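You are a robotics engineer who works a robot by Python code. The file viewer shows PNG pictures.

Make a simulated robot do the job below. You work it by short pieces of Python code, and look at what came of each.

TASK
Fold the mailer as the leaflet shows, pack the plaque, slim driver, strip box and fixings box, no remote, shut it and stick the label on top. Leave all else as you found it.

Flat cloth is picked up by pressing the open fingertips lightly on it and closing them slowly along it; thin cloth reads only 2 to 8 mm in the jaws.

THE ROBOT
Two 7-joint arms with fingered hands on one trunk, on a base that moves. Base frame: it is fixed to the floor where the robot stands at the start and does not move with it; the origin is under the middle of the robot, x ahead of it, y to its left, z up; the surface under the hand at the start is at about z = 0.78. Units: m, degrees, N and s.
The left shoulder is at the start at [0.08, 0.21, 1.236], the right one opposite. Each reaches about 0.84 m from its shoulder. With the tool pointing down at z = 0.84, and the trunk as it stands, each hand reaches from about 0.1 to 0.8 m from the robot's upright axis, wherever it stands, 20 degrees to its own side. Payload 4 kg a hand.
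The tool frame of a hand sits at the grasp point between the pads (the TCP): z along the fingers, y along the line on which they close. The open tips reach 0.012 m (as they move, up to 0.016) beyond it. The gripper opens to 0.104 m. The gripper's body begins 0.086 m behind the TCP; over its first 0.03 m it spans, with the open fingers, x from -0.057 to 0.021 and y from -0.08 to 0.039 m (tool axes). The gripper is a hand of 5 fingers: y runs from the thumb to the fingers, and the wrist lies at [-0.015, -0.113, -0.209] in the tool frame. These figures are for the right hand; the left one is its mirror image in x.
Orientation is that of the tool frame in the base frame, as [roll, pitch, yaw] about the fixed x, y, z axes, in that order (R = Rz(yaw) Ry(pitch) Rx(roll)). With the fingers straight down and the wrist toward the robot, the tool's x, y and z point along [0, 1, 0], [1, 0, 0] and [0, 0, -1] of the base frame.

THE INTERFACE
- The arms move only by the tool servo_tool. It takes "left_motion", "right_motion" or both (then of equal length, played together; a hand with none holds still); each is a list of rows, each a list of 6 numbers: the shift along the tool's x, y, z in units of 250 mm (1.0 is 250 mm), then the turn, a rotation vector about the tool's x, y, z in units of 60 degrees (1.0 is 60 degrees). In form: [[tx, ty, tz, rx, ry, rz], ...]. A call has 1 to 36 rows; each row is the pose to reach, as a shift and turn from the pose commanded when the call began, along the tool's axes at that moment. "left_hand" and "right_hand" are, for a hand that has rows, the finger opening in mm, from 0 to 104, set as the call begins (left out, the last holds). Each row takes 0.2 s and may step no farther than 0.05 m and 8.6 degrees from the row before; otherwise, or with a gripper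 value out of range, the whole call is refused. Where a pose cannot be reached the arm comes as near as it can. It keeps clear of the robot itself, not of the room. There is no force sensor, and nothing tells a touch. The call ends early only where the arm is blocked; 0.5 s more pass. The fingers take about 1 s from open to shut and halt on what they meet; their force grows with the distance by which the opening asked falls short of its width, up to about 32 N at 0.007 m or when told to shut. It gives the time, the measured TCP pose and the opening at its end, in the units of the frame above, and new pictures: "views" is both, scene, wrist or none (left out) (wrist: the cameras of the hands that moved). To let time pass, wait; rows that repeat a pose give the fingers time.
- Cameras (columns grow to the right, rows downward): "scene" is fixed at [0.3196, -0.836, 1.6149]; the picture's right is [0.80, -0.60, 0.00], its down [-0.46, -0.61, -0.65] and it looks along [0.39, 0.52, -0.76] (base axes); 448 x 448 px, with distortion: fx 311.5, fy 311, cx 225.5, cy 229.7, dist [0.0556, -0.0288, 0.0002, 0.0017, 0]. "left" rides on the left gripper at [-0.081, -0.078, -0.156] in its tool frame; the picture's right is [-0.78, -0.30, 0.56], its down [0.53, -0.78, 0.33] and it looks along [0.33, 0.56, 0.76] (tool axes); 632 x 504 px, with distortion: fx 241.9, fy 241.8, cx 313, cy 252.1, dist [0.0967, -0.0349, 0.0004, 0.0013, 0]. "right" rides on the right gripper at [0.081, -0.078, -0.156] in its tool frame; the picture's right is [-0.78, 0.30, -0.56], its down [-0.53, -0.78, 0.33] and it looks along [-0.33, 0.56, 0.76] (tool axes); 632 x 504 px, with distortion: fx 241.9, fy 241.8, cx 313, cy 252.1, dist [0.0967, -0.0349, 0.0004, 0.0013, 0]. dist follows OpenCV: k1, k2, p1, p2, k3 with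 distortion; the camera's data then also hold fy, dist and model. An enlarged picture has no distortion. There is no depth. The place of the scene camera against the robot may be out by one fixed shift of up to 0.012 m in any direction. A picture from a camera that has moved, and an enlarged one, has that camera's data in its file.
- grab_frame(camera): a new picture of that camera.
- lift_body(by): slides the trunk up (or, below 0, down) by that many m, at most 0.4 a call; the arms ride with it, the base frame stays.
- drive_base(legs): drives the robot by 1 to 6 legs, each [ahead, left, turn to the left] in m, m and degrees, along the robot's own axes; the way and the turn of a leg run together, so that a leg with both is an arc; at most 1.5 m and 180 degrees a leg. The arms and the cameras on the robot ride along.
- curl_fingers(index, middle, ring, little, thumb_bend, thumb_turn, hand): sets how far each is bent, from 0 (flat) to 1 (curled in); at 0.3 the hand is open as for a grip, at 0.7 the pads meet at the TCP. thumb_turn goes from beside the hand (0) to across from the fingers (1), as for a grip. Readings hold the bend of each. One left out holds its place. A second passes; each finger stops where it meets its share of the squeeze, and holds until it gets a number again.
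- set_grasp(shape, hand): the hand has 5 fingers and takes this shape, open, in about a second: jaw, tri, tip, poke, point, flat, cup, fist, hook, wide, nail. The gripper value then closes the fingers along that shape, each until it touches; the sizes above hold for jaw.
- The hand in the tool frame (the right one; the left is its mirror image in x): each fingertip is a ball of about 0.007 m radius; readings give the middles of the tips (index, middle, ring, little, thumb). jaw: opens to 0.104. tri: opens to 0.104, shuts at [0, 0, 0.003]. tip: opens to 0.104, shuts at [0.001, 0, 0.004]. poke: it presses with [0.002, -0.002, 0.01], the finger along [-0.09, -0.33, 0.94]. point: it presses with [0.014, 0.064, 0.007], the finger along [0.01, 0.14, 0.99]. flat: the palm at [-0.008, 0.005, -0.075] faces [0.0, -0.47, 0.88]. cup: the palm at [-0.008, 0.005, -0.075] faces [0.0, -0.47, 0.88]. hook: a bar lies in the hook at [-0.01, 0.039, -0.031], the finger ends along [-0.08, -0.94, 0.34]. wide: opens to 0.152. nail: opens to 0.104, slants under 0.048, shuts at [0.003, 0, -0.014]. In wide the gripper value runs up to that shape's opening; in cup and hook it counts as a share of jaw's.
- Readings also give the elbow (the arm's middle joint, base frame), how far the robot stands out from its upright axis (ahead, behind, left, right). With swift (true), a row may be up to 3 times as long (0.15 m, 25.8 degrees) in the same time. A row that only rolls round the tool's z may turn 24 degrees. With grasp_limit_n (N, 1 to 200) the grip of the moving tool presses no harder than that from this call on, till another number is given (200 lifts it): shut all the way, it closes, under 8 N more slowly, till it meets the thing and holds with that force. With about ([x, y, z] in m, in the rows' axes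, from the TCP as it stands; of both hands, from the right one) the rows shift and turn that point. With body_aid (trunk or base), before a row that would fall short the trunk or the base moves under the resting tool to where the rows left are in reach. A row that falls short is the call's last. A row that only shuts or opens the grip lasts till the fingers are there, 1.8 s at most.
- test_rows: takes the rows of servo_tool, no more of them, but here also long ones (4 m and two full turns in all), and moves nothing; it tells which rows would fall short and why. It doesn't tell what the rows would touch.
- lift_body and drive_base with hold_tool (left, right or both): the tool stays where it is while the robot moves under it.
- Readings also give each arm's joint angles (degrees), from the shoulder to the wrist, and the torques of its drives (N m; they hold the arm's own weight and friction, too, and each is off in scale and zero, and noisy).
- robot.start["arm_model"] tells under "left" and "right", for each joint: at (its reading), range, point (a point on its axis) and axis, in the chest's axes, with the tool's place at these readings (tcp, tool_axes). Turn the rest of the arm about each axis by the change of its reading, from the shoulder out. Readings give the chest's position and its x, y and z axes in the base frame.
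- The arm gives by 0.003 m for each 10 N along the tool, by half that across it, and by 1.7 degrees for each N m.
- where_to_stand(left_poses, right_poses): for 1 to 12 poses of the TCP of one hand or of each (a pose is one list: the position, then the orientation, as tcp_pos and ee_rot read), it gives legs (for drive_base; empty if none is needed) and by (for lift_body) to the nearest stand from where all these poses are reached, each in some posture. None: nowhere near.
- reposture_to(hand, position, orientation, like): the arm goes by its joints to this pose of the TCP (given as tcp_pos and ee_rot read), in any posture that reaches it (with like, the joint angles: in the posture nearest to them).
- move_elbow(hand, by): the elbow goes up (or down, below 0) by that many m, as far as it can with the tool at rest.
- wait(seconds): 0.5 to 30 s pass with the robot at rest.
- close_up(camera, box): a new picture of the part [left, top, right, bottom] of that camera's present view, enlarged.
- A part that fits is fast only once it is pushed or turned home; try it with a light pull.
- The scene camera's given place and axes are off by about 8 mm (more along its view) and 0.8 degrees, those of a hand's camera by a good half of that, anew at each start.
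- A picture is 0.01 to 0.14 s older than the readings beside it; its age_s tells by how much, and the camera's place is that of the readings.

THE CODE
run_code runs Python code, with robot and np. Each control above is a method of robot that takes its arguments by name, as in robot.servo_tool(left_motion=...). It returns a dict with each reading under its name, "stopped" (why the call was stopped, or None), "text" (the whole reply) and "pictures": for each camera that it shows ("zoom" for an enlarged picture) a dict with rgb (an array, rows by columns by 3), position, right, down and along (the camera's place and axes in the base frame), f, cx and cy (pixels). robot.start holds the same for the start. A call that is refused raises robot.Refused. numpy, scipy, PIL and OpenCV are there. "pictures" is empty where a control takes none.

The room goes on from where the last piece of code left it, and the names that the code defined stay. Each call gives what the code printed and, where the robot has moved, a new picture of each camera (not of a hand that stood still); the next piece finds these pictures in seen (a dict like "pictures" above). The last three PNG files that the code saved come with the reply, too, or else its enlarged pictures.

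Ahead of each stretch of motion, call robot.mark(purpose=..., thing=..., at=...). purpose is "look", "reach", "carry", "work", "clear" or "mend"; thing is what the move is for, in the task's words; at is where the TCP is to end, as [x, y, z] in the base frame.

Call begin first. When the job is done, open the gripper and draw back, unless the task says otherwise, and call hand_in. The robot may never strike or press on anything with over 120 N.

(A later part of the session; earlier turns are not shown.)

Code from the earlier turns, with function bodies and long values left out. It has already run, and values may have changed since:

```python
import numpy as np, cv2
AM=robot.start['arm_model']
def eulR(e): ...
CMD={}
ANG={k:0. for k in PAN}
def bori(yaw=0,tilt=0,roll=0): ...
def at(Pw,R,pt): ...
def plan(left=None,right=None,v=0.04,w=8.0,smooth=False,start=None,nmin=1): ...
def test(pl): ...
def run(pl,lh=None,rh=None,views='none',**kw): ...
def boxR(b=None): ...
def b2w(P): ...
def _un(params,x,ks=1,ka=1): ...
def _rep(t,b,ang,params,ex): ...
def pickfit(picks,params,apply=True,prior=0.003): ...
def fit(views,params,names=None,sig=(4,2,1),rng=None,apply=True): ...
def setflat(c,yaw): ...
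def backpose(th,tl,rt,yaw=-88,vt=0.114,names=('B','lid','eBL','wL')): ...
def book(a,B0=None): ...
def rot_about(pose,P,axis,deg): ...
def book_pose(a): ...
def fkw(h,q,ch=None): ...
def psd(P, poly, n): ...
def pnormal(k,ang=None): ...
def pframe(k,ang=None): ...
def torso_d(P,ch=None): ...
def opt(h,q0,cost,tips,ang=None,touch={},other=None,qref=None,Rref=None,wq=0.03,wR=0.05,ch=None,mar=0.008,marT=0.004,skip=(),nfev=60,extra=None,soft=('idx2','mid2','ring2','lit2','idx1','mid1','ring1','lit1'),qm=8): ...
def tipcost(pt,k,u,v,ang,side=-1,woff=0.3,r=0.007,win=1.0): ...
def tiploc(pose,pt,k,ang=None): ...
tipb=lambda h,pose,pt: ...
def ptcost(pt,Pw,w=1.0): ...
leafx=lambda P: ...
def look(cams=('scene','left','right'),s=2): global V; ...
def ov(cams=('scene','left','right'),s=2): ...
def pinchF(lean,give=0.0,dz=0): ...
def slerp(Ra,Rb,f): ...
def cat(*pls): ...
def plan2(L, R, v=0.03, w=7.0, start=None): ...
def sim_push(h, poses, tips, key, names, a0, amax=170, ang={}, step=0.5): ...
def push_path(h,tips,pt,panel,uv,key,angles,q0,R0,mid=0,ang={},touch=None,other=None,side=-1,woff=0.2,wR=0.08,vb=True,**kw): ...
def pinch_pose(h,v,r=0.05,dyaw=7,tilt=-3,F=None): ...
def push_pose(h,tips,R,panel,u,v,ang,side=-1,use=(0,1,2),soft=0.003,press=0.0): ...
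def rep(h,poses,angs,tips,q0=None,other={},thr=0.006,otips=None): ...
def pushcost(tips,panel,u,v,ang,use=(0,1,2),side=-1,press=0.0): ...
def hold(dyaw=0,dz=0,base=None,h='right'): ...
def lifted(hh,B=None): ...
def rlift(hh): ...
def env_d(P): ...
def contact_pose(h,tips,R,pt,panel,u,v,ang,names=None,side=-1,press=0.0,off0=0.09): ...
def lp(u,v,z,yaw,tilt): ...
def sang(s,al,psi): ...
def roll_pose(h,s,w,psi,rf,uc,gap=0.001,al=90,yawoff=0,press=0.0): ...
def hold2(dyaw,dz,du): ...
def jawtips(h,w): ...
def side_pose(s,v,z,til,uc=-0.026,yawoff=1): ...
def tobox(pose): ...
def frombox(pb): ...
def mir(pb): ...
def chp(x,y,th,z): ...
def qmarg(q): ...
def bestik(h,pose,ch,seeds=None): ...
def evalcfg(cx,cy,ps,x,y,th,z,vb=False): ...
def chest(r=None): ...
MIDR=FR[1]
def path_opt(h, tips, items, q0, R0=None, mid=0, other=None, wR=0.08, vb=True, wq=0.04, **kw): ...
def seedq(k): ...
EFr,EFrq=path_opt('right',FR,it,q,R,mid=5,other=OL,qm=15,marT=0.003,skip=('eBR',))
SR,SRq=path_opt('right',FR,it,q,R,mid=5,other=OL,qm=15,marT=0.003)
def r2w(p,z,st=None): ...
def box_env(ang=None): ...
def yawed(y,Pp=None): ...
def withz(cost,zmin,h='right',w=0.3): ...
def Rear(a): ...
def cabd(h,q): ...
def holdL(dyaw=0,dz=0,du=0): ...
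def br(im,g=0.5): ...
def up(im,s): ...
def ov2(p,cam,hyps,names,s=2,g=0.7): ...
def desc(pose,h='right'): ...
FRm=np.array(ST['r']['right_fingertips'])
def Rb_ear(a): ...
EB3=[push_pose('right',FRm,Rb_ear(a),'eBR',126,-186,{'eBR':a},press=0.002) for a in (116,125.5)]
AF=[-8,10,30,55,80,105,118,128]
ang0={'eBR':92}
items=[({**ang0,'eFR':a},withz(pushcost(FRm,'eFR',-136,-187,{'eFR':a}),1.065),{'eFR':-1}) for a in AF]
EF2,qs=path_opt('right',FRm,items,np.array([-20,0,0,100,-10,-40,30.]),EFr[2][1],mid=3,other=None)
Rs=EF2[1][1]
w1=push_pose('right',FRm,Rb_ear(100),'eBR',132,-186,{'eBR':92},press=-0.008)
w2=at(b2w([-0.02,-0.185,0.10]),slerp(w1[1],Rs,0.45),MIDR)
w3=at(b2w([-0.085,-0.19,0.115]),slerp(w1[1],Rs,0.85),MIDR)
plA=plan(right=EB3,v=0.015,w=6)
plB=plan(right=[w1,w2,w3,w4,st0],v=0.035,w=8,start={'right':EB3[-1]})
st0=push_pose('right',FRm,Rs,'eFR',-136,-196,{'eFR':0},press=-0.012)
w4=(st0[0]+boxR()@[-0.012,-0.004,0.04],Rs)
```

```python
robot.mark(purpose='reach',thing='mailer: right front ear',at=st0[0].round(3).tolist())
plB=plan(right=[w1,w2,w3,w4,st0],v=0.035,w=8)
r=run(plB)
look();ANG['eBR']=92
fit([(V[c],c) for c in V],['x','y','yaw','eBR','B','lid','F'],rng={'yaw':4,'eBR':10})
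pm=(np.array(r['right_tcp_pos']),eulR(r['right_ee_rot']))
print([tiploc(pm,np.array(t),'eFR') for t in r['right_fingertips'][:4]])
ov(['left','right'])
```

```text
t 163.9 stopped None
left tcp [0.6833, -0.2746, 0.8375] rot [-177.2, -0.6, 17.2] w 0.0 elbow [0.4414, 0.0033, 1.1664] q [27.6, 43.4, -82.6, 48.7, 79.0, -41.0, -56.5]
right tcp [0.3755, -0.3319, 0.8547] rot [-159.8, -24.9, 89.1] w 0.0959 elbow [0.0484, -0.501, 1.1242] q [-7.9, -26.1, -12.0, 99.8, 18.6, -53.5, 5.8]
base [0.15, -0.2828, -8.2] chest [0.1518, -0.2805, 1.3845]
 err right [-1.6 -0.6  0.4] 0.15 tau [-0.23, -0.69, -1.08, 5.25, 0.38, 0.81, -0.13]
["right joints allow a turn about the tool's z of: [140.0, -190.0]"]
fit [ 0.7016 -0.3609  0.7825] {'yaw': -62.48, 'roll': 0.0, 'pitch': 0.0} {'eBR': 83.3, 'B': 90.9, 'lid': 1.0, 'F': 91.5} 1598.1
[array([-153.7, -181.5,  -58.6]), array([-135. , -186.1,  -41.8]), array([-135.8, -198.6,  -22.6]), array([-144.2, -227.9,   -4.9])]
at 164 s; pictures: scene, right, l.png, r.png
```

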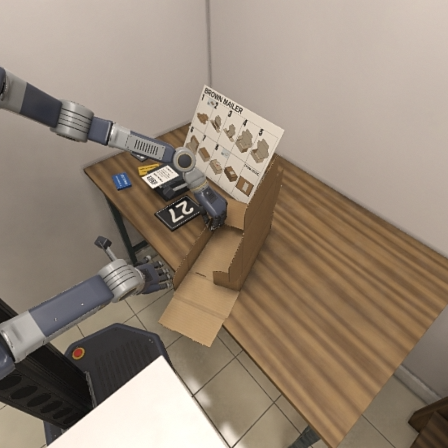

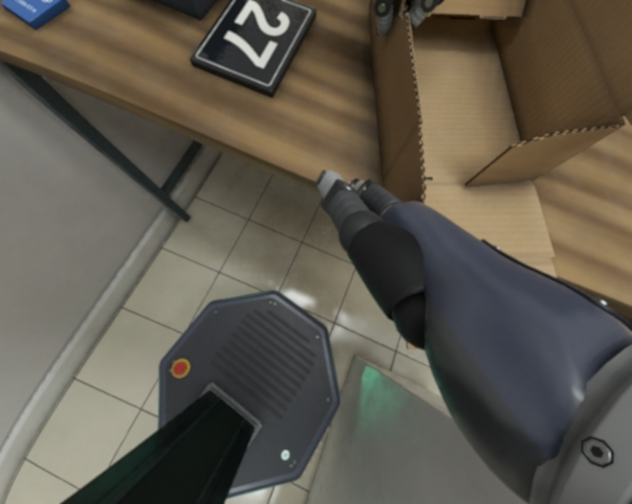

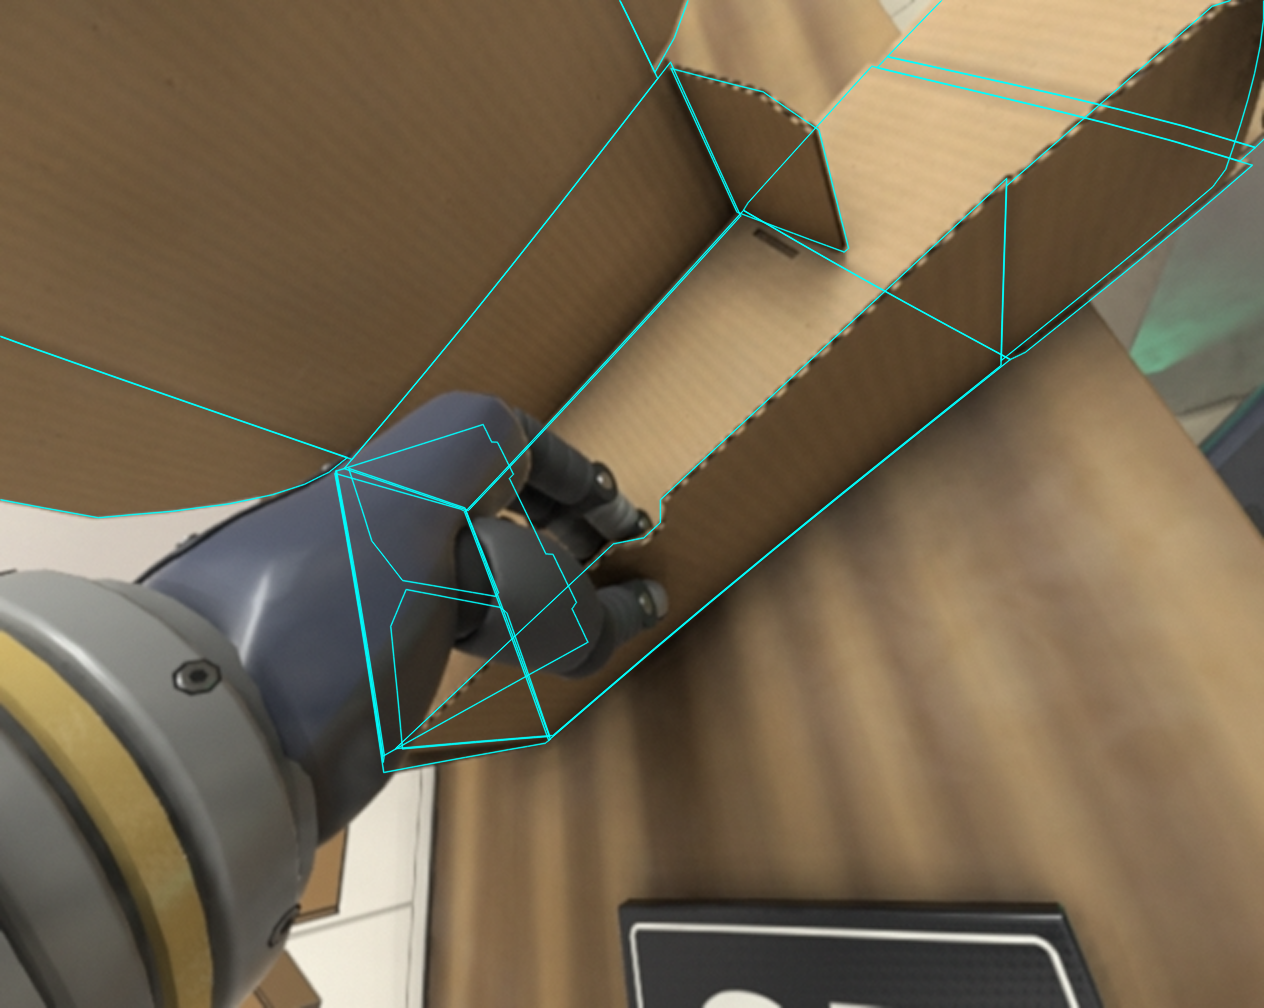

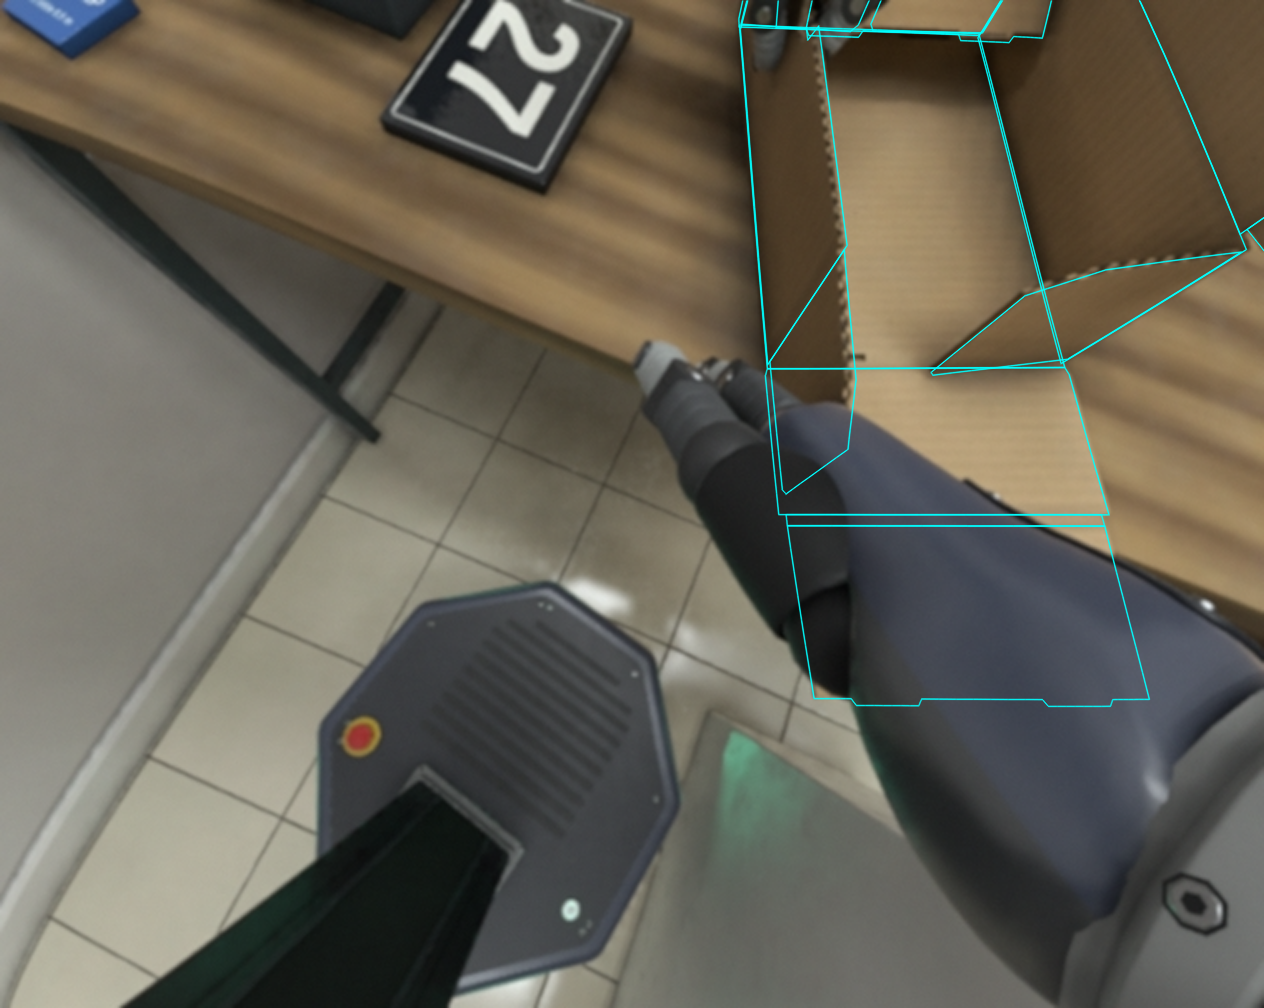

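```python
AF=[10,30,55,80,105,118,131];VV=[-196,-194,-190,-187,-187,-187,-187]
items=[({'eFR':a},withz(pushcost(FRm,'eFR',-136,v,{'eFR':a},press=0.002),1.065),{'eFR':-1}) for a,v in zip(AF,VV)]
EF3,qs=path_opt('right',FRm,items,np.array([-9,-20,-10,95,10,-52,8.]),Rs,mid=0,other=None,wR=0.12)
for a,p,q in zip(AF,EF3,qs): print(a,desc(p),cabd('right',q),[tiploc(p,t,'eFR',{'eFR':a}).tolist() for t in FRm[:4]])
test({'right':EF3})
```

```text
[10] 6.2 wr [-0.08 -0.35  0.28] dR 0  r q[-60, -26, 19, 99, 18, -50, 25] el[0.1, -0.61, 1.12]; r.ring1-eFR 0
[30] 0.6 wr [-0.06 -0.35  0.28] dR 2  r q[-60, -24, 23, 98, 19, -52, 22] el[0.11, -0.6, 1.12]; r.ring2-eFR 0
[55] 0.7 wr [-0.04 -0.33  0.28] dR 2  r q[-60, -21, 28, 96, 20, -54, 18] el[0.11, -0.59, 1.11]; r.mid2-eFR 0
[80] 0.7 wr [-0.03 -0.31  0.28] dR 3  r q[-59, -15, 34, 92, 18, -59, 13] el[0.13, -0.57, 1.1]; r.mid2-eFR 0
[105] 2.8 wr [-0.03 -0.28  0.28] dR 16  r q[-57, -8, 35, 88, 15, -63, 26] el[0.15, -0.53, 1.09]; r.idx2-eFR 1; r.ring2-eBR 4
[118] 4.0 wr [-0.04 -0.27  0.28] dR 17  r q[-59, -6, 34, 87, 16, -60, 45] el[0.16, -0.53, 1.09]; r.idx2-eFR 0
[131] 1.4 wr [-0.04 -0.26  0.28] dR 1  r q[-80, -6, 53, 85, 17, -60, 47] el[0.17, -0.53, 1.09]; r.idx2-eFR 0
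10 tcp [-0.145 -0.28   0.065] z [-0.4  -0.17 -0.9 ] y [ 0.27  0.92 -0.29] wr [-0.08 -0.35  0.28] 0.065 [[-150.8, -174.6, -44.6], [-136.5, -180.0, -24.1], [-136.0, -196.1, -8.5], [-146.9, -226.5, 5.7]]
30 tcp [-0.124 -0.272  0.064] z [-0.38 -0.17 -0.91] y [ 0.29  0.91 -0.29] wr [-0.06 -0.35  0.28] 0.061 [[-149.8, -161.7, -33.6], [-136.0, -174.4, -16.2], [-136.0, -195.1, -7.5], [-147.5, -228.3, -5.2]]
55 tcp [-0.097 -0.26   0.062] z [-0.37 -0.17 -0.92] y [ 0.32  0.9  -0.29] wr [-0.04 -0.33  0.28] 0.055 [[-148.9, -162.5, -17.5], [-135.5, -181.8, -7.5], [-136.1, -204.2, -8.8], [-148.2, -234.7, -21.6]]
80 tcp [-0.073 -0.242  0.058] z [-0.34 -0.2  -0.92] y [ 0.34  0.89 -0.31] wr [-0.03 -0.31  0.28] 0.05 [[-142.7, -175.0, -7.7], [-130.1, -197.2, -7.5], [-131.6, -216.8, -18.3], [-145.2, -238.3, -42.8]]
105 tcp [-0.082 -0.208  0.061] z [-0.49 -0.13 -0.86] y [ 0.51  0.76 -0.4 ] wr [-0.03 -0.28  0.28] 0.056 [[-136.3, -186.7, -7.6], [-121.6, -202.2, -21.5], [-122.0, -210.4, -42.4], [-135.3, -212.9, -75.0]]
118 tcp [-0.104 -0.178  0.068] z [-0.61  0.03 -0.79] y [ 0.64  0.61 -0.47] wr [-0.04 -0.27  0.28] 0.057 [[-136.6, -187.0, -7.0], [-119.5, -192.5, -25.2], [-118.0, -189.7, -47.4], [-129.4, -177.6, -78.5]]
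131 tcp [-0.109 -0.168  0.068] z [-0.62  0.03 -0.78] y [ 0.63  0.62 -0.47] wr [-0.04 -0.26  0.28] 0.054 [[-136.2, -186.9, -7.5], [-119.0, -188.3, -26.3], [-117.5, -180.7, -47.4], [-129.0, -162.2, -75.2]]
every row is in reach
right fingertips at the last pose, as now bent (base frame): [[0.593, -0.372, 0.83], [0.586, -0.387, 0.811], [0.573, -0.407, 0.812], [0.547, -0.426, 0.823], [0.579, -0.352, 0.878]]
at 164 s; pictures: scene
```

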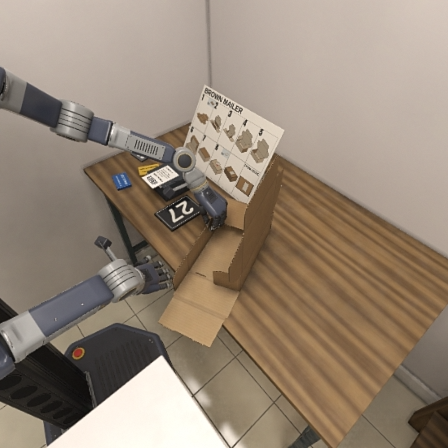

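```python
fr=[0,0.1,0.3,0.55,0.85,0.95,1]
Ra=slerp(Rs,EF3[0][1],0.3)
EF4=[push_pose('right',FRm,slerp(Ra,EF3[-1][1],f),'eFR',-136,v,{'eFR':a},press=0.002) for a,v,f in zip(AF,VV,fr)]
for a,p in zip(AF,EF4): print(a,desc(p),[tiploc(p,t,'eFR',{'eFR':a}).tolist() for t in FRm[:4]])
Q=rep('right',EF4,[{'eFR':a} for a in AF],FRm)
robot.mark(purpose='work',thing='mailer: right front ear',at=EF4[-1][0].round(3).tolist())
r=run(plan(right=EF4[:5],v=0.02,w=6))
look();ANG['eFR']=103
fit([(V[c],c) for c in V],['x','y','yaw','eFR','F'],rng={'yaw':8,'eFR':16})
pm=(np.array(r['right_tcp_pos']),eulR(r['right_ee_rot']))
print([tiploc(pm,np.array(t),'eFR') for t in r['right_fingertips'][:4]])
ov(['left','right'])
```

```text
10 tcp [-0.147 -0.275  0.069] z [-0.48 -0.13 -0.87] y [ 0.31  0.9  -0.3 ] wr [-0.07 -0.36  0.28] [[-153.9, -172.6, -39.8], [-138.0, -179.0, -20.9], [-136.0, -196.1, -6.5], [-145.1, -227.7, 6.4]]
30 tcp [-0.129 -0.266  0.071] z [-0.5  -0.12 -0.86] y [ 0.34  0.88 -0.32] wr [-0.05 -0.35  0.28] [[-153.9, -161.5, -27.8], [-137.8, -174.8, -13.1], [-135.8, -196.2, -6.5], [-145.1, -230.2, -6.6]]
55 tcp [-0.103 -0.253  0.07 ] z [-0.53 -0.09 -0.84] y [ 0.42  0.84 -0.35] wr [-0.03 -0.34  0.28] [[-150.7, -170.8, -11.8], [-134.2, -189.6, -6.5], [-132.1, -211.3, -11.8], [-141.7, -240.6, -28.9]]
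80 tcp [-0.088 -0.23   0.061] z [-0.57 -0.05 -0.82] y [ 0.5   0.77 -0.4 ] wr [-0.02 -0.32  0.27] [[-138.0, -184.8, -6.5], [-121.1, -203.0, -12.5], [-119.2, -218.6, -28.5], [-129.3, -234.7, -58.2]]
105 tcp [-0.095 -0.196  0.065] z [-0.6 -0.  -0.8] y [ 0.59  0.67 -0.45] wr [-0.03 -0.28  0.28] [[-136.1, -186.9, -6.5], [-119.0, -198.0, -21.9], [-117.3, -202.1, -43.9], [-128.3, -199.8, -77.3]]
118 tcp [-0.102 -0.18   0.067] z [-0.61  0.02 -0.79] y [ 0.62  0.64 -0.47] wr [-0.04 -0.27  0.28] [[-136.0, -187.0, -6.5], [-118.9, -193.1, -24.4], [-117.3, -191.1, -46.7], [-128.6, -179.9, -78.2]]
131 tcp [-0.11  -0.167  0.068] z [-0.62  0.03 -0.79] y [ 0.63  0.62 -0.47] wr [-0.04 -0.25  0.28] [[-136.0, -187.0, -6.5], [-118.8, -188.4, -25.4], [-117.3, -180.8, -46.4], [-128.9, -162.3, -74.2]]
[10] r q[-8, -24, -8, 99, 21, -56, 1] el[0.06, -0.5, 1.12]; r.ring1-eFR -2
[30] r q[-7, -21, -6, 98, 21, -59, 1] el[0.07, -0.5, 1.11]; r.ring2-eFR -1
[55] r q[-5, -17, -4, 95, 22, -61, 4] el[0.09, -0.5, 1.1]; r.mid2-eFR -1
[80] r q[-4, -12, -5, 90, 20, -61, 12] el[0.12, -0.5, 1.1]; r.idx2-eFR -0
[105] r q[-4, -7, -10, 88, 16, -62, 29] el[0.14, -0.5, 1.09]; r.idx2-eFR -1
[118] r q[-5, -5, -13, 86, 14, -62, 36] el[0.15, -0.5, 1.09]; r.idx2-eFR -0
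[131] r q[-6, -3, -14, 85, 13, -62, 41] el[0.16, -0.5, 1.09]; r.idx2-eFR -1
t 166.0 stopped None
left tcp [0.6824, -0.273, 0.838] rot [-177.2, -0.6, 17.0] w 0.0 elbow [0.4431, 0.0026, 1.165] q [27.7, 43.3, -82.8, 48.8, 78.9, -41.0, -56.5]
right tcp [0.481, -0.368, 0.8474] rot [-150.6, -24.0, 63.4] w 0.0 elbow [0.1358, -0.501, 1.0894] q [-4.2, -8.3, -9.7, 88.4, 16.4, -61.3, 28.1]
base [0.15, -0.2828, -8.2] chest [0.1516, -0.2802, 1.3844]
 err right [-2.5 -0.9 -0.3] 0.19 tau [-0.58, 2.55, -1.24, 5.58, 0.41, 0.84, -0.08]
["right joints allow a turn about the tool's z of: [160.0, -150.0]"]
fit [ 0.7017 -0.3589  0.7825] {'yaw': -62.42, 'roll': 0.0, 'pitch': 0.0} {'eFR': 106.1, 'F': 90.6} 1275.3
[array([-133.8, -186.8,  -13.1]), array([-113.9, -193.5,  -27.1]), array([-114. , -201.2,  -50.3]), array([-126.8, -198.9,  -80.6])]
at 166 s; pictures: scene, right, l.png, r.png
```

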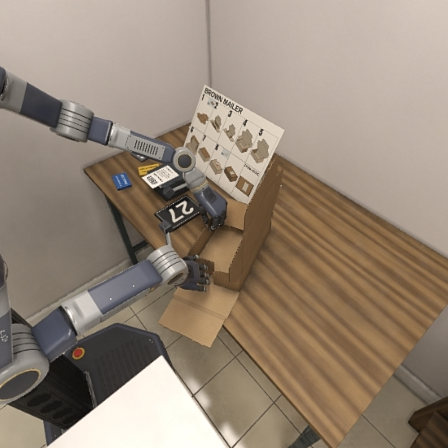

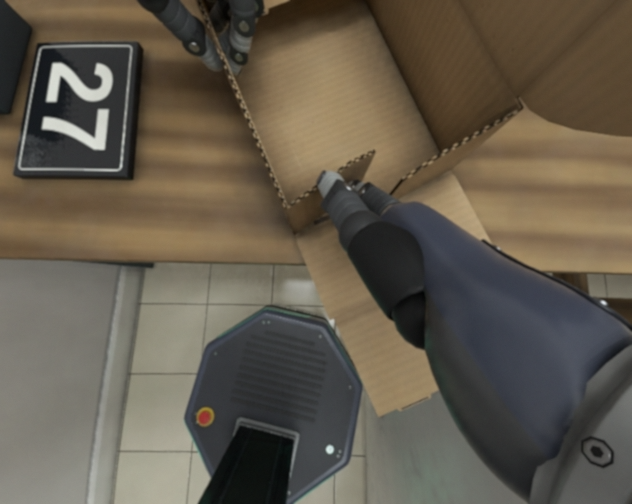

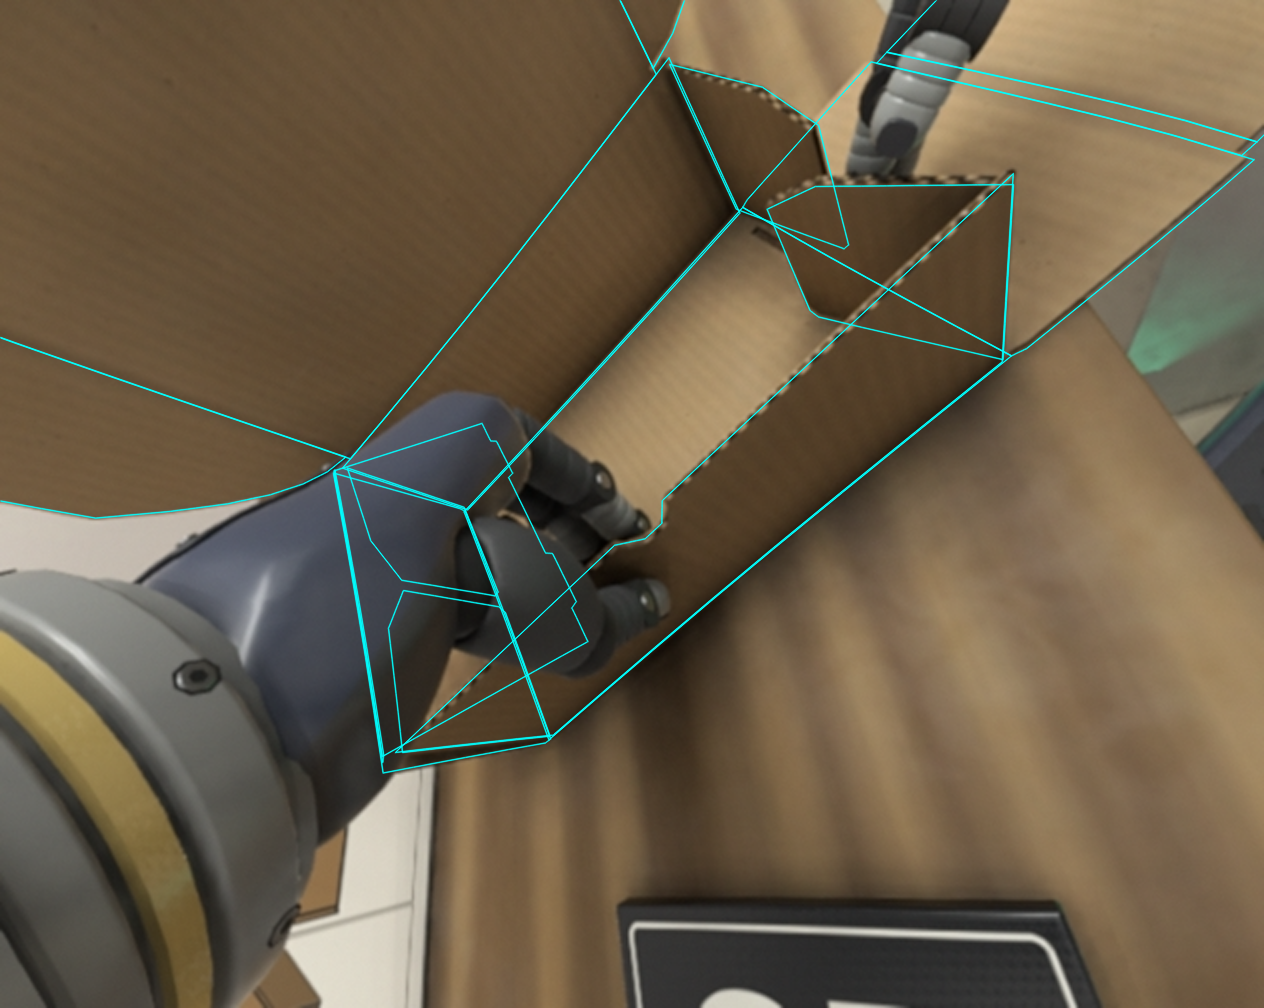

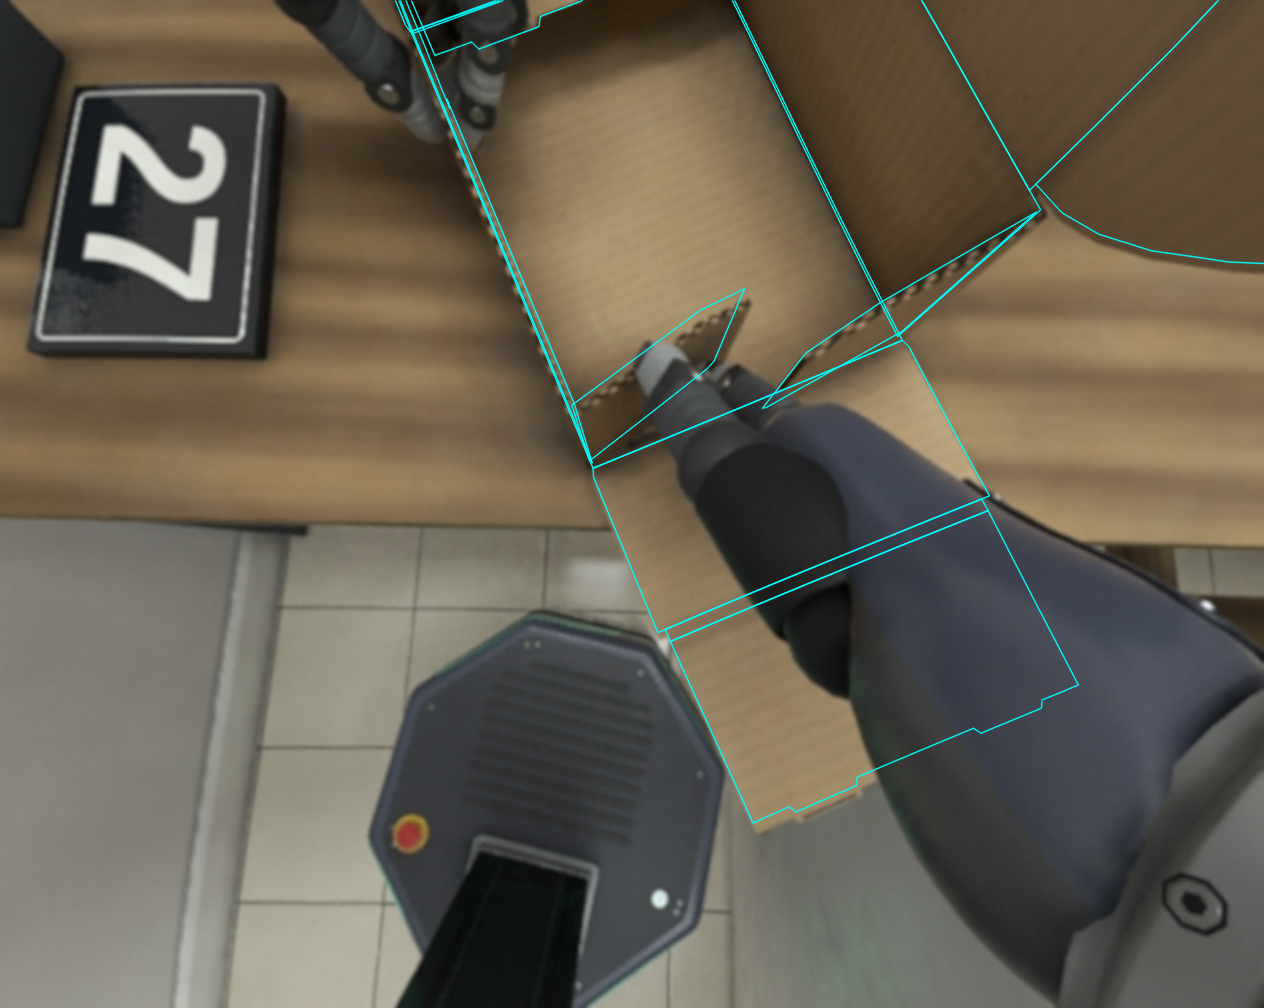

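```python
EF5=[push_pose('right',FRm,slerp(Ra,EF3[-1][1],f),'eFR',-136,-187,{'eFR':a},press=0.002) for a,f in ((120,0.93),(135,0.97))]
r=run(plan(right=EF5,v=0.015,w=6))
look();ANG['eFR']=131
fit([(V[c],c) for c in V],['x','y','yaw','eFR','F'],rng={'yaw':4,'eFR':12})
ov(['right'])
for p in SR:
    print(desc(p),tipb('right',p,MIDR))
Q=rep('right',SR,[{'oR':a,'eFR':88} for a in (0,10,25,45,65,80)],FRm,thr=0.03)
```

```text
t 167.1 stopped None
left tcp [0.6823, -0.2742, 0.838] rot [-177.2, -0.5, 17.0] w 0.0 elbow [0.4428, -0.0011, 1.166] q [27.6, 43.3, -82.7, 48.7, 79.0, -41.0, -56.5]
right tcp [0.5031, -0.3367, 0.8503] rot [-149.4, -23.6, 59.4] w 0.096 elbow [0.1607, -0.5014, 1.0865] q [-7.0, -3.4, -14.6, 85.0, 12.9, -61.1, 40.9]
base [0.15, -0.2828, -8.2] chest [0.1516, -0.2804, 1.3859]
 err right [-0.4 -0.5 -0.6] 0.26 tau [-0.92, 2.58, -1.34, 5.15, 0.43, 0.76, -0.2]
["right joints allow a turn about the tool's z of: [140.0, -140.0]"]
fit [ 0.6994 -0.3612  0.7825] {'yaw': -61.96, 'roll': 0.0, 'pitch': 0.0} {'eFR': 138.0, 'F': 91.1} 1366.9
tcp [-0.082 -0.39  -0.056] z [-0.01  0.16 -0.99] y [0.33 0.93 0.14] wr [-0.1  -0.53  0.13] [-0.036 -0.297 -0.022]
tcp [-0.075 -0.377 -0.023] z [ 0.03  0.18 -0.98] y [0.28 0.94 0.18] wr [-0.1  -0.53  0.16] [-0.036 -0.283  0.016]
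tcp [-0.07  -0.368  0.013] z [ 0.06  0.18 -0.98] y [0.24 0.95 0.19] wr [-0.1  -0.52  0.2 ] [-0.036 -0.273  0.053]
tcp [-0.065 -0.337  0.053] z [ 0.06  0.26 -0.96] y [0.19 0.94 0.26] wr [-0.09 -0.5   0.23] [-0.036 -0.243  0.1  ]
tcp [-0.06  -0.292  0.076] z [ 0.06  0.35 -0.93] y [0.14 0.92 0.36] wr [-0.07 -0.47  0.23] [-0.036 -0.202  0.132]
tcp [-0.055 -0.247  0.084] z [ 0.04  0.43 -0.9 ] y [0.09 0.9  0.43] wr [-0.06 -0.44  0.22] [-0.036 -0.16   0.147]
[0, 88] r q[-29, -38, 3, 69, 12, 14, -1] el[0.01, -0.57, 1.16]; r.arm-cab 25; r.mid1-iR -4
[10, 88] r q[-28, -41, 3, 78, 11, 11, -4] el[-0.0, -0.57, 1.17]; r.arm-cab 27; r.mid1-iR -8
[25, 88] r q[-28, -45, 4, 87, 9, 5, -6] el[-0.01, -0.57, 1.19]; r.wristj-cab 29; r.mid1-iR -6
[45, 88] r q[-32, -46, 5, 94, 10, 3, -5] el[-0.01, -0.59, 1.19]; r.wristj-cab 29; r.mid2-iR 1
[65, 88] r q[-39, -42, 9, 95, 11, 5, -3] el[0.01, -0.61, 1.18]; r.wristj-cab 29; r.mid2-iR 1
[80, 88] r q[-47, -37, 14, 92, 12, 6, -2] el[0.04, -0.62, 1.16]; r.wristj-cab 29; r.mid2-iR -4
at 167 s; pictures: scene, right, r.png
```

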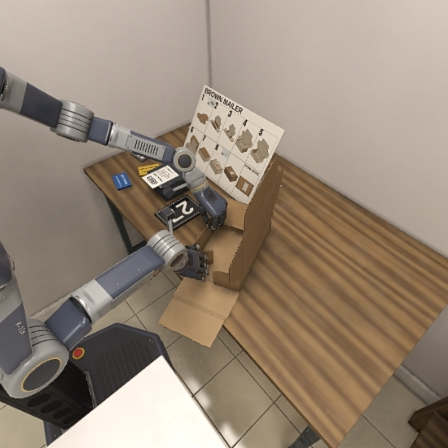

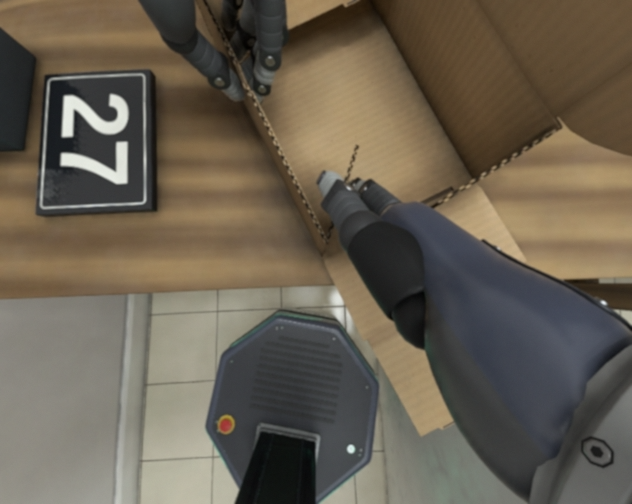

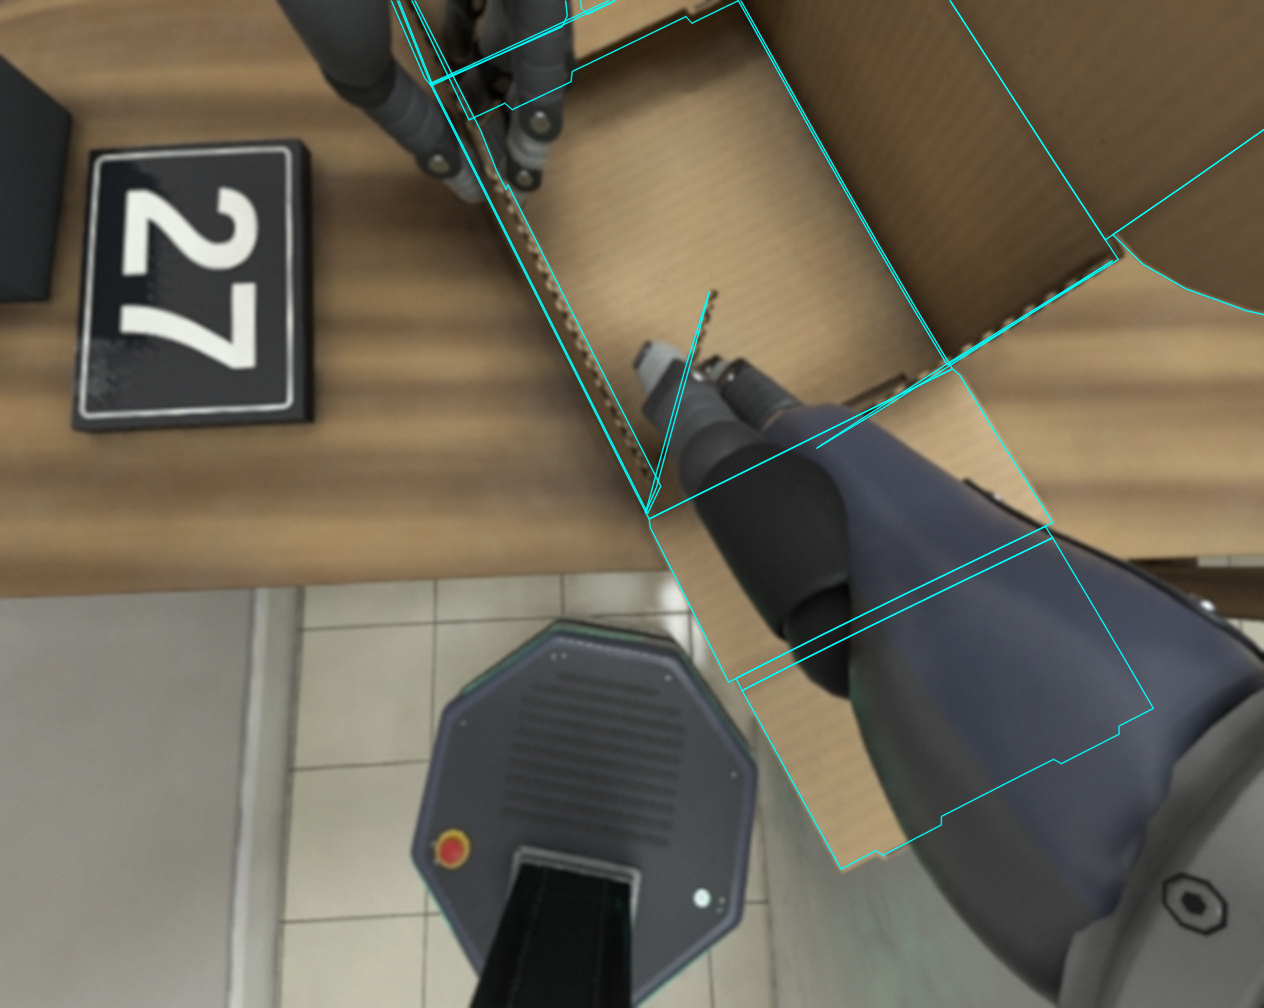

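```python
ANG['eFR']=92;ANG['F']=90.5
def rp(u,v,z,yaw,tilt,roll=0): return at(b2w([u,v,z]),bori(yaw,tilt,roll),MIDR)
P0=push_pose('right',FRm,slerp(Ra,EF3[-1][1],0.8),'eFR',-136,-187,{'eFR':92},press=-0.015)
WAY=[P0,rp(-0.04,-0.25,0.045,60,-14,-14),rp(-0.05,-0.33,0.022,65,-2,-4),rp(-0.052,-0.338,-0.005,66,3,0),rp(-0.05,-0.328,-0.03,67,6,0),rp(-0.036,-0.29,-0.028,69,8,0)]
for p in WAY: print(desc(p))
plW=plan(right=WAY,v=0.04,w=8)
Q=rep('right',plW['right'],[{}]*len(plW['right']),FRm,thr=0.012)
RA=[];AR=(12,25,40,55,68,80)
for a,hd,tl in zip(AR,(71,73,76,79,82,85),(9,10,14,18,22,26)):
    RA.append(contact_pose('right',FRm,bori(hd,tl,0),MIDR,'iR',-36,-283,sang(-1,a,5*a/80),press=0.0))
for p in RA: print(desc(p),tipb('right',p,MIDR))
Q=rep('right',RA,[sang(-1,a,5*a/80) for a in AR],FRm,q0=Q['right'],thr=0.012)
J62=jawtips('right',62)
CP=[(78,8,40),(86,16,50),(90,32,52),(90,52,56),(90,72,56)]
RB=[contact_pose('right',J62,bori(90,28,0),J62[1],'iR',-26,-(228.5+rf),sang(-1,a,ps)) for a,ps,rf in CP]
RC=[roll_pose('right',-1,62,ps,rf,-26)[0] for ps,rf in ((90,55),(104,58),(122,64))]
for p in RB+RC: print(desc(p))
Q=rep('right',RB+RC,[sang(-1,a,ps) for a,ps,rf in CP]+[sang(-1,90,ps) for ps in (90,104,122)],J62,q0=Q['right'],thr=0.008,other={'left':CMD['left']})
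```

```text
tcp [-0.094 -0.227  0.065] z [-0.6  -0.01 -0.8 ] y [ 0.58  0.68 -0.44] wr [-0.03 -0.31  0.28]
tcp [-0.104 -0.338  0.049] z [ 0.08 -0.33 -0.94] y [ 0.54  0.81 -0.23] wr [-0.17 -0.37  0.28]
tcp [-0.104 -0.423  0.005] z [ 0.05 -0.06 -1.  ] y [ 0.42  0.9  -0.03] wr [-0.15 -0.52  0.22]
tcp [-0.104 -0.43  -0.03 ] z [ 0.02  0.05 -1.  ] y [0.41 0.91 0.05] wr [-0.14 -0.55  0.17]
tcp [-0.1   -0.42  -0.061] z [ 0.04  0.1  -0.99] y [0.39 0.92 0.1 ] wr [-0.14 -0.55  0.14]
tcp [-0.082 -0.382 -0.062] z [ 0.05  0.13 -0.99] y [0.35 0.92 0.14] wr [-0.12 -0.52  0.13]
 r q[-4, -9, -11, 89, 15, -61, 30] el[0.13, -0.5, 1.09]; r.idx2-eFR -6
 r q[-3, -14, -8, 92, 16, -61, 22] el[0.11, -0.49, 1.1]
 r q[-5, -17, -9, 96, 8, -61, 24] el[0.09, -0.5, 1.1]
 r q[-7, -20, -12, 98, -1, -60, 26] el[0.08, -0.5, 1.11]
 r q[-9, -23, -14, 100, -11, -60, 28] el[0.07, -0.51, 1.12]
 r q[-10, -25, -17, 100, -21, -60, 32] el[0.05, -0.51, 1.12]
 r q[-12, -28, -21, 100, -31, -60, 36] el[0.04, -0.52, 1.13]
 r q[-13, -33, -21, 99, -39, -55, 39] el[0.02, -0.52, 1.14]
 r q[-17, -42, -13, 98, -42, -37, 43] el[-0.01, -0.54, 1.18]
 r q[-15, -49, -7, 94, -51, -17, 51] el[-0.04, -0.53, 1.2]
 r q[2, -47, 0, 81, -65, 10, 53] el[-0.03, -0.46, 1.2]
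 r q[13, -40, 3, 69, -65, 23, 42] el[0.0, -0.42, 1.17]
 r q[11, -36, 1, 68, -66, 21, 45] el[0.02, -0.44, 1.15]; r.mid1-iR -7
tcp [-0.079 -0.379 -0.033] z [ 0.05  0.15 -0.99] y [0.32 0.93 0.16] wr [-0.11 -0.52  0.16] [-0.036 -0.286  0.003]
tcp [-0.076 -0.37   0.01 ] z [ 0.05  0.17 -0.98] y [0.29 0.94 0.17] wr [-0.1  -0.52  0.2 ] [-0.036 -0.276  0.048]
tcp [-0.07  -0.345  0.047] z [ 0.06  0.23 -0.97] y [0.23 0.94 0.24] wr [-0.09 -0.5   0.22] [-0.036 -0.252  0.091]
tcp [-0.064 -0.314  0.069] z [ 0.06  0.3  -0.95] y [0.18 0.93 0.31] wr [-0.08 -0.49  0.23] [-0.036 -0.222  0.12 ]
tcp [-0.059 -0.281  0.079] z [ 0.05  0.37 -0.93] y [0.13 0.92 0.37] wr [-0.07 -0.46  0.23] [-0.036 -0.192  0.137]
tcp [-0.054 -0.247  0.082] z [ 0.04  0.44 -0.9 ] y [0.08 0.9  0.44] wr [-0.06 -0.44  0.22] [-0.036 -0.161  0.147]
[12, 0.375, 0.375] r q[4, -39, 2, 76, -68, 19, 52] el[-0.0, -0.46, 1.17]; r.mid0-iR 2
[25, 0.78125, 0.78125] r q[-8, -44, 2, 87, -73, 11, 65] el[-0.02, -0.5, 1.18]; r.mid1-iR 2
[40, 1.25, 1.25] r q[-15, -45, 3, 94, -74, 9, 70] el[-0.03, -0.53, 1.19]; r.mid1-iR 2
[55, 1.71875, 1.71875] r q[-20, -43, 5, 96, -75, 10, 73] el[-0.02, -0.54, 1.18]; r.mid2-iR 1
[68, 2.125, 2.125] r q[-21, -39, 6, 95, -75, 13, 72] el[-0.0, -0.54, 1.17]; r.mid2-iR 2
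[80, 2.5, 2.5] r q[-20, -33, 8, 91, -74, 18, 68] el[0.02, -0.54, 1.15]; r.mid2-iR 2
tcp [-0.037 -0.206  0.117] z [-0.    0.47 -0.88] y [-0.    0.88  0.47] wr [-0.02 -0.4   0.25]
tcp [-0.037 -0.174  0.131] z [-0.    0.47 -0.88] y [-0.    0.88  0.47] wr [-0.02 -0.37  0.26]
tcp [-0.037 -0.146  0.128] z [-0.    0.47 -0.88] y [-0.    0.88  0.47] wr [-0.02 -0.34  0.26]
tcp [-0.037 -0.127  0.12 ] z [-0.    0.47 -0.88] y [-0.    0.88  0.47] wr [-0.02 -0.33  0.25]
tcp [-0.037 -0.114  0.104] z [-0.    0.47 -0.88] y [-0.    0.88  0.47] wr [-0.02 -0.31  0.24]
tcp [-0.037 -0.11   0.086] z [-0.    0.46 -0.89] y [-0.    0.89  0.46] wr [-0.02 -0.31  0.22]
tcp [-0.037 -0.108  0.076] z [-0.    0.34 -0.94] y [-0.    0.94  0.34] wr [-0.02 -0.29  0.23]
tcp [-0.037 -0.107  0.056] z [-0.    0.31 -0.95] y [-0.    0.95  0.31] wr [-0.02 -0.28  0.22]
[78, 4.0, 4.0] r q[-39, -30, 20, 94, -87, 18, 90] el[0.05, -0.58, 1.13]; r.mid1-iR 1; l q[25, 43, -81, 45, 81, -41, -59] el[0.45, -0.01, 1.17]; l.idx2-F -3; l.ring2-iL 7; LR palm-mid1 156
[86, 8.0, 8.0] r q[-46, -26, 24, 94, -105, 16, 110] el[0.08, -0.58, 1.12]; r.mid1-iR 2; l q[25, 43, -81, 45, 81, -41, -59] el[0.45, -0.01, 1.17]; l.idx2-F -3; l.ring2-iL 7; LR palm-mid1 127
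[90, 16.0, 16.0] r q[-45, -20, 24, 91, -112, 18, 115] el[0.1, -0.56, 1.11]; r.mid2-iR 2; l q[25, 43, -81, 45, 81, -41, -59] el[0.45, -0.01, 1.17]; l.idx2-F -3; l.ring2-iL 7; LR palm-mid1 100
[90, 26.0, 26.0] r q[-46, -16, 25, 87, -113, 18, 114] el[0.11, -0.55, 1.1]; r.mid2-iR 2; l q[25, 43, -81, 45, 81, -41, -59] el[0.45, -0.01, 1.17]; l.idx2-F -3; l.ring2-iL 7; LR palm-mid1 81
[90, 36.0, 36.0] r q[-47, -13, 27, 82, -107, 17, 107] el[0.13, -0.55, 1.1]; r.th1-oR 8; r.mid2-iR 1; l q[25, 43, -81, 45, 81, -41, -59] el[0.45, -0.01, 1.17]; l.idx2-F -3; l.ring2-iL 7; LR palm-mid1 67
[90, 45.0, 45.0] r q[-48, -10, 28, 78, -103, 17, 101] el[0.14, -0.54, 1.09]; r.th1-eFR 8; r.th1-oR 3; r.mid2-iR 1; l q[25, 43, -81, 45, 81, -41, -59] el[0.45, -0.01, 1.17]; l.idx2-F -3; l.ring2-iL 7; LR idx0-mid1 64
[90, 52.0, 52.0] r q[-46, -7, 27, 78, -132, 22, 127] el[0.15, -0.53, 1.09]; r.th1-eFR 8; r.th1-oR 3; r.mid2-iR 1; l q[25, 43, -81, 45, 81, -41, -59] el[0.45, -0.01, 1.17]; l.idx2-F -3; l.ring2-iL 7; LR idx0-mid1 59
[90, 61.0, 61.0] r q[-46, -5, 28, 74, -132, 22, 125] el[0.16, -0.52, 1.09]; r.th1-eFR 8; r.th1-oR 3; r.mid2-iR 2; l q[25, 43, -81, 45, 81, -41, -59] el[0.45, -0.01, 1.17]; l.idx2-F -3; l.ring2-iL 7; LR idx0-mid0 59
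at 167 s; pictures: none, as the robot has not moved
```

```python
print(np.array(AM['right']['range']))
qa=np.array([-4,-9,-11,89,15,-61,30.]);qb=np.array([-18,-38,3,70,10,12,-1.])
TP=[(-0.04,-0.235,0.05),(-0.045,-0.29,0.038),(-0.05,-0.328,0.02),(-0.052,-0.338,-0.005),(-0.05,-0.330,-0.032),(-0.036,-0.292,-0.032)]
WAY2=[];
for t,f in zip(TP,(0.25,0.45,0.65,0.8,0.92,1)):
    qr=qa*(1-f)+qb*f
    cst=lambda p,R,q,t=t,qr=qr: np.r_[(p+R@MIDR-b2w(t))*1000,0.3*(q[4]-qr[4]),0.15*(q[5]-qr[5]),0.1*(q[0]-qr[0]),0.1*(q[6]-qr[6])]
    q,p,c=opt('right',qr,cst,FRm,{},touch={},wq=0.02,mar=0.006)
    WAY2.append(p);print(round(c,1),q.round(),desc(p),tipb('right',p,MIDR),cabd('right',q))
plW=plan(right=[P0]+WAY2,v=0.04,w=8)
Q=rep('right',plW['right']+RA,[{}]*len(plW['right'])+[sang(-1,a,5*a/80) for a in AR],FRm,thr=0.012)
Q=rep('right',RB+RC,[sang(-1,a,ps) for a,ps,rf in CP]+[sang(-1,90,ps) for ps in (90,104,122)],J62,q0=Q['right'],thr=0.002)
```

```text
[[-107.  107.]
 [ -66.  124.]
 [-147.  147.]
 [   2.  147.]
 [-164.  164.]
 [-115.  115.]
 [-172.  172.]]
1.6 [-19. -36.   1. 102.  15. -37.  16.] tcp [-0.114 -0.314  0.058] z [-0.4   0.04 -0.91] y [ 0.55  0.81 -0.21] wr [-0.08 -0.42  0.27] [-0.04  -0.235  0.05 ] 0.077
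0.2 [-12. -45.  -2. 102.  13. -28.  16.] tcp [-0.127 -0.361  0.046] z [-0.39  0.07 -0.92] y [ 0.63  0.75 -0.21] wr [-0.11 -0.47  0.26] [-0.045 -0.29   0.038] 0.076
0.2 [-13. -49.  -2.  95.  12. -13.  10.] tcp [-0.127 -0.405  0.017] z [-0.28  0.06 -0.96] y [ 0.6   0.79 -0.12] wr [-0.13 -0.52  0.23] [-0.05  -0.328  0.02 ] 0.065
0.3 [-21. -47.   0.  86.  11.  -4.   7.] tcp [-0.118 -0.424 -0.015] z [-0.2   0.04 -0.98] y [ 0.5   0.87 -0.06] wr [-0.12 -0.54  0.19] [-0.052 -0.338 -0.005] 0.047
1.5 [-19. -42.  -1.  79.  12.  -1.  14.] tcp [-0.126 -0.408 -0.04 ] z [-0.26  0.1  -0.96] y [ 0.59  0.8  -0.08] wr [-0.13 -0.53  0.17] [-0.05  -0.33  -0.032] 0.054
3.7 [-24. -32.   1.  56.   9.  28.  -2.] tcp [-0.081 -0.381 -0.079] z [ 0.06  0.25 -0.97] y [0.34 0.91 0.26] wr [-0.12 -0.54  0.09] [-0.036 -0.293 -0.033] 0.035
 r q[-4, -8, -11, 89, 15, -61, 31] el[0.13, -0.5, 1.09]; r.idx2-eFR -7
 r q[-3, -15, -7, 93, 18, -60, 21] el[0.1, -0.49, 1.1]
 r q[-4, -24, -6, 98, 17, -52, 13] el[0.06, -0.49, 1.12]
 r q[-6, -34, -4, 101, 18, -42, 6] el[0.02, -0.49, 1.15]
 r q[-5, -41, -3, 102, 18, -34, 5] el[-0.01, -0.49, 1.17]
 r q[-6, -47, -3, 100, 18, -25, 3] el[-0.03, -0.49, 1.19]
 r q[-10, -49, -2, 95, 19, -14, 0] el[-0.04, -0.51, 1.21]
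 r q[-18, -48, 0, 88, 21, -6, -3] el[-0.03, -0.54, 1.2]
 r q[-19, -44, -1, 81, 24, -2, -1] el[-0.02, -0.54, 1.18]; r.idx2-iR 10
 r q[-20, -41, -1, 75, 23, 4, -1] el[-0.01, -0.54, 1.17]; r.idx2-iR 10
 r q[-23, -38, -1, 70, 21, 12, -3] el[0.0, -0.55, 1.16]; r.idx1-iR 7
 r q[-25, -35, -1, 64, 19, 20, -4] el[0.02, -0.56, 1.15]; r.mid1-iR 5
 r q[-27, -32, 0, 56, 16, 28, -6] el[0.03, -0.56, 1.14]; r.mid1-iR 4
[12, 0.375, 0.375] r q[-22, -40, 1, 76, 16, 10, -12] el[-0.0, -0.55, 1.17]; r.mid0-iR 2
[25, 0.78125, 0.78125] r q[-24, -44, 2, 87, 16, 4, -13] el[-0.02, -0.56, 1.19]; r.mid1-iR 2
[40, 1.25, 1.25] r q[-28, -46, 4, 94, 16, 3, -12] el[-0.02, -0.58, 1.19]; r.mid1-iR 2
[55, 1.71875, 1.71875] r q[-34, -44, 6, 96, 17, 3, -11] el[-0.0, -0.59, 1.18]; r.mid2-iR 1
[68, 2.125, 2.125] r q[-41, -41, 10, 95, 17, 5, -9] el[0.02, -0.61, 1.17]; r.mid2-iR 2
[80, 2.5, 2.5] r q[-51, -37, 15, 91, 18, 8, -7] el[0.05, -0.63, 1.16]; r.mid2-iR 2
[78, 4.0, 4.0] r q[-69, -37, 28, 94, 20, 4, -1] el[0.09, -0.67, 1.16]; r.mid1-iR 1
[86, 8.0, 8.0] r q[-73, -33, 34, 94, 20, -2, -1] el[0.11, -0.66, 1.14]; r.mid1-iR 2
[90, 16.0, 16.0] r q[-79, -29, 39, 91, 20, -4, -1] el[0.13, -0.64, 1.13]; r.mid2-iR 2
[90, 26.0, 26.0] r q[-85, -26, 44, 87, 20, -4, -2] el[0.15, -0.63, 1.12]; r.mid2-iR 2
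[90, 36.0, 36.0] r q[-90, -23, 49, 82, 21, -2, -2] el[0.16, -0.63, 1.12]; r.mid2-iR 1
[90, 45.0, 45.0] r q[-95, -22, 52, 78, 21, -1, -2] el[0.17, -0.62, 1.11]; r.arm-cab 30; r.mid2-iR 1
[90, 52.0, 52.0] r q[-100, -20, 59, 78, 22, -12, -3] el[0.18, -0.61, 1.11]; r.mid2-iR 1
[90, 61.0, 61.0] r q[-105, -19, 63, 74, 24, -11, -6] el[0.19, -0.61, 1.1]; r.mid2-iR 2
at 167 s; pictures: none, as the robot has not moved
```

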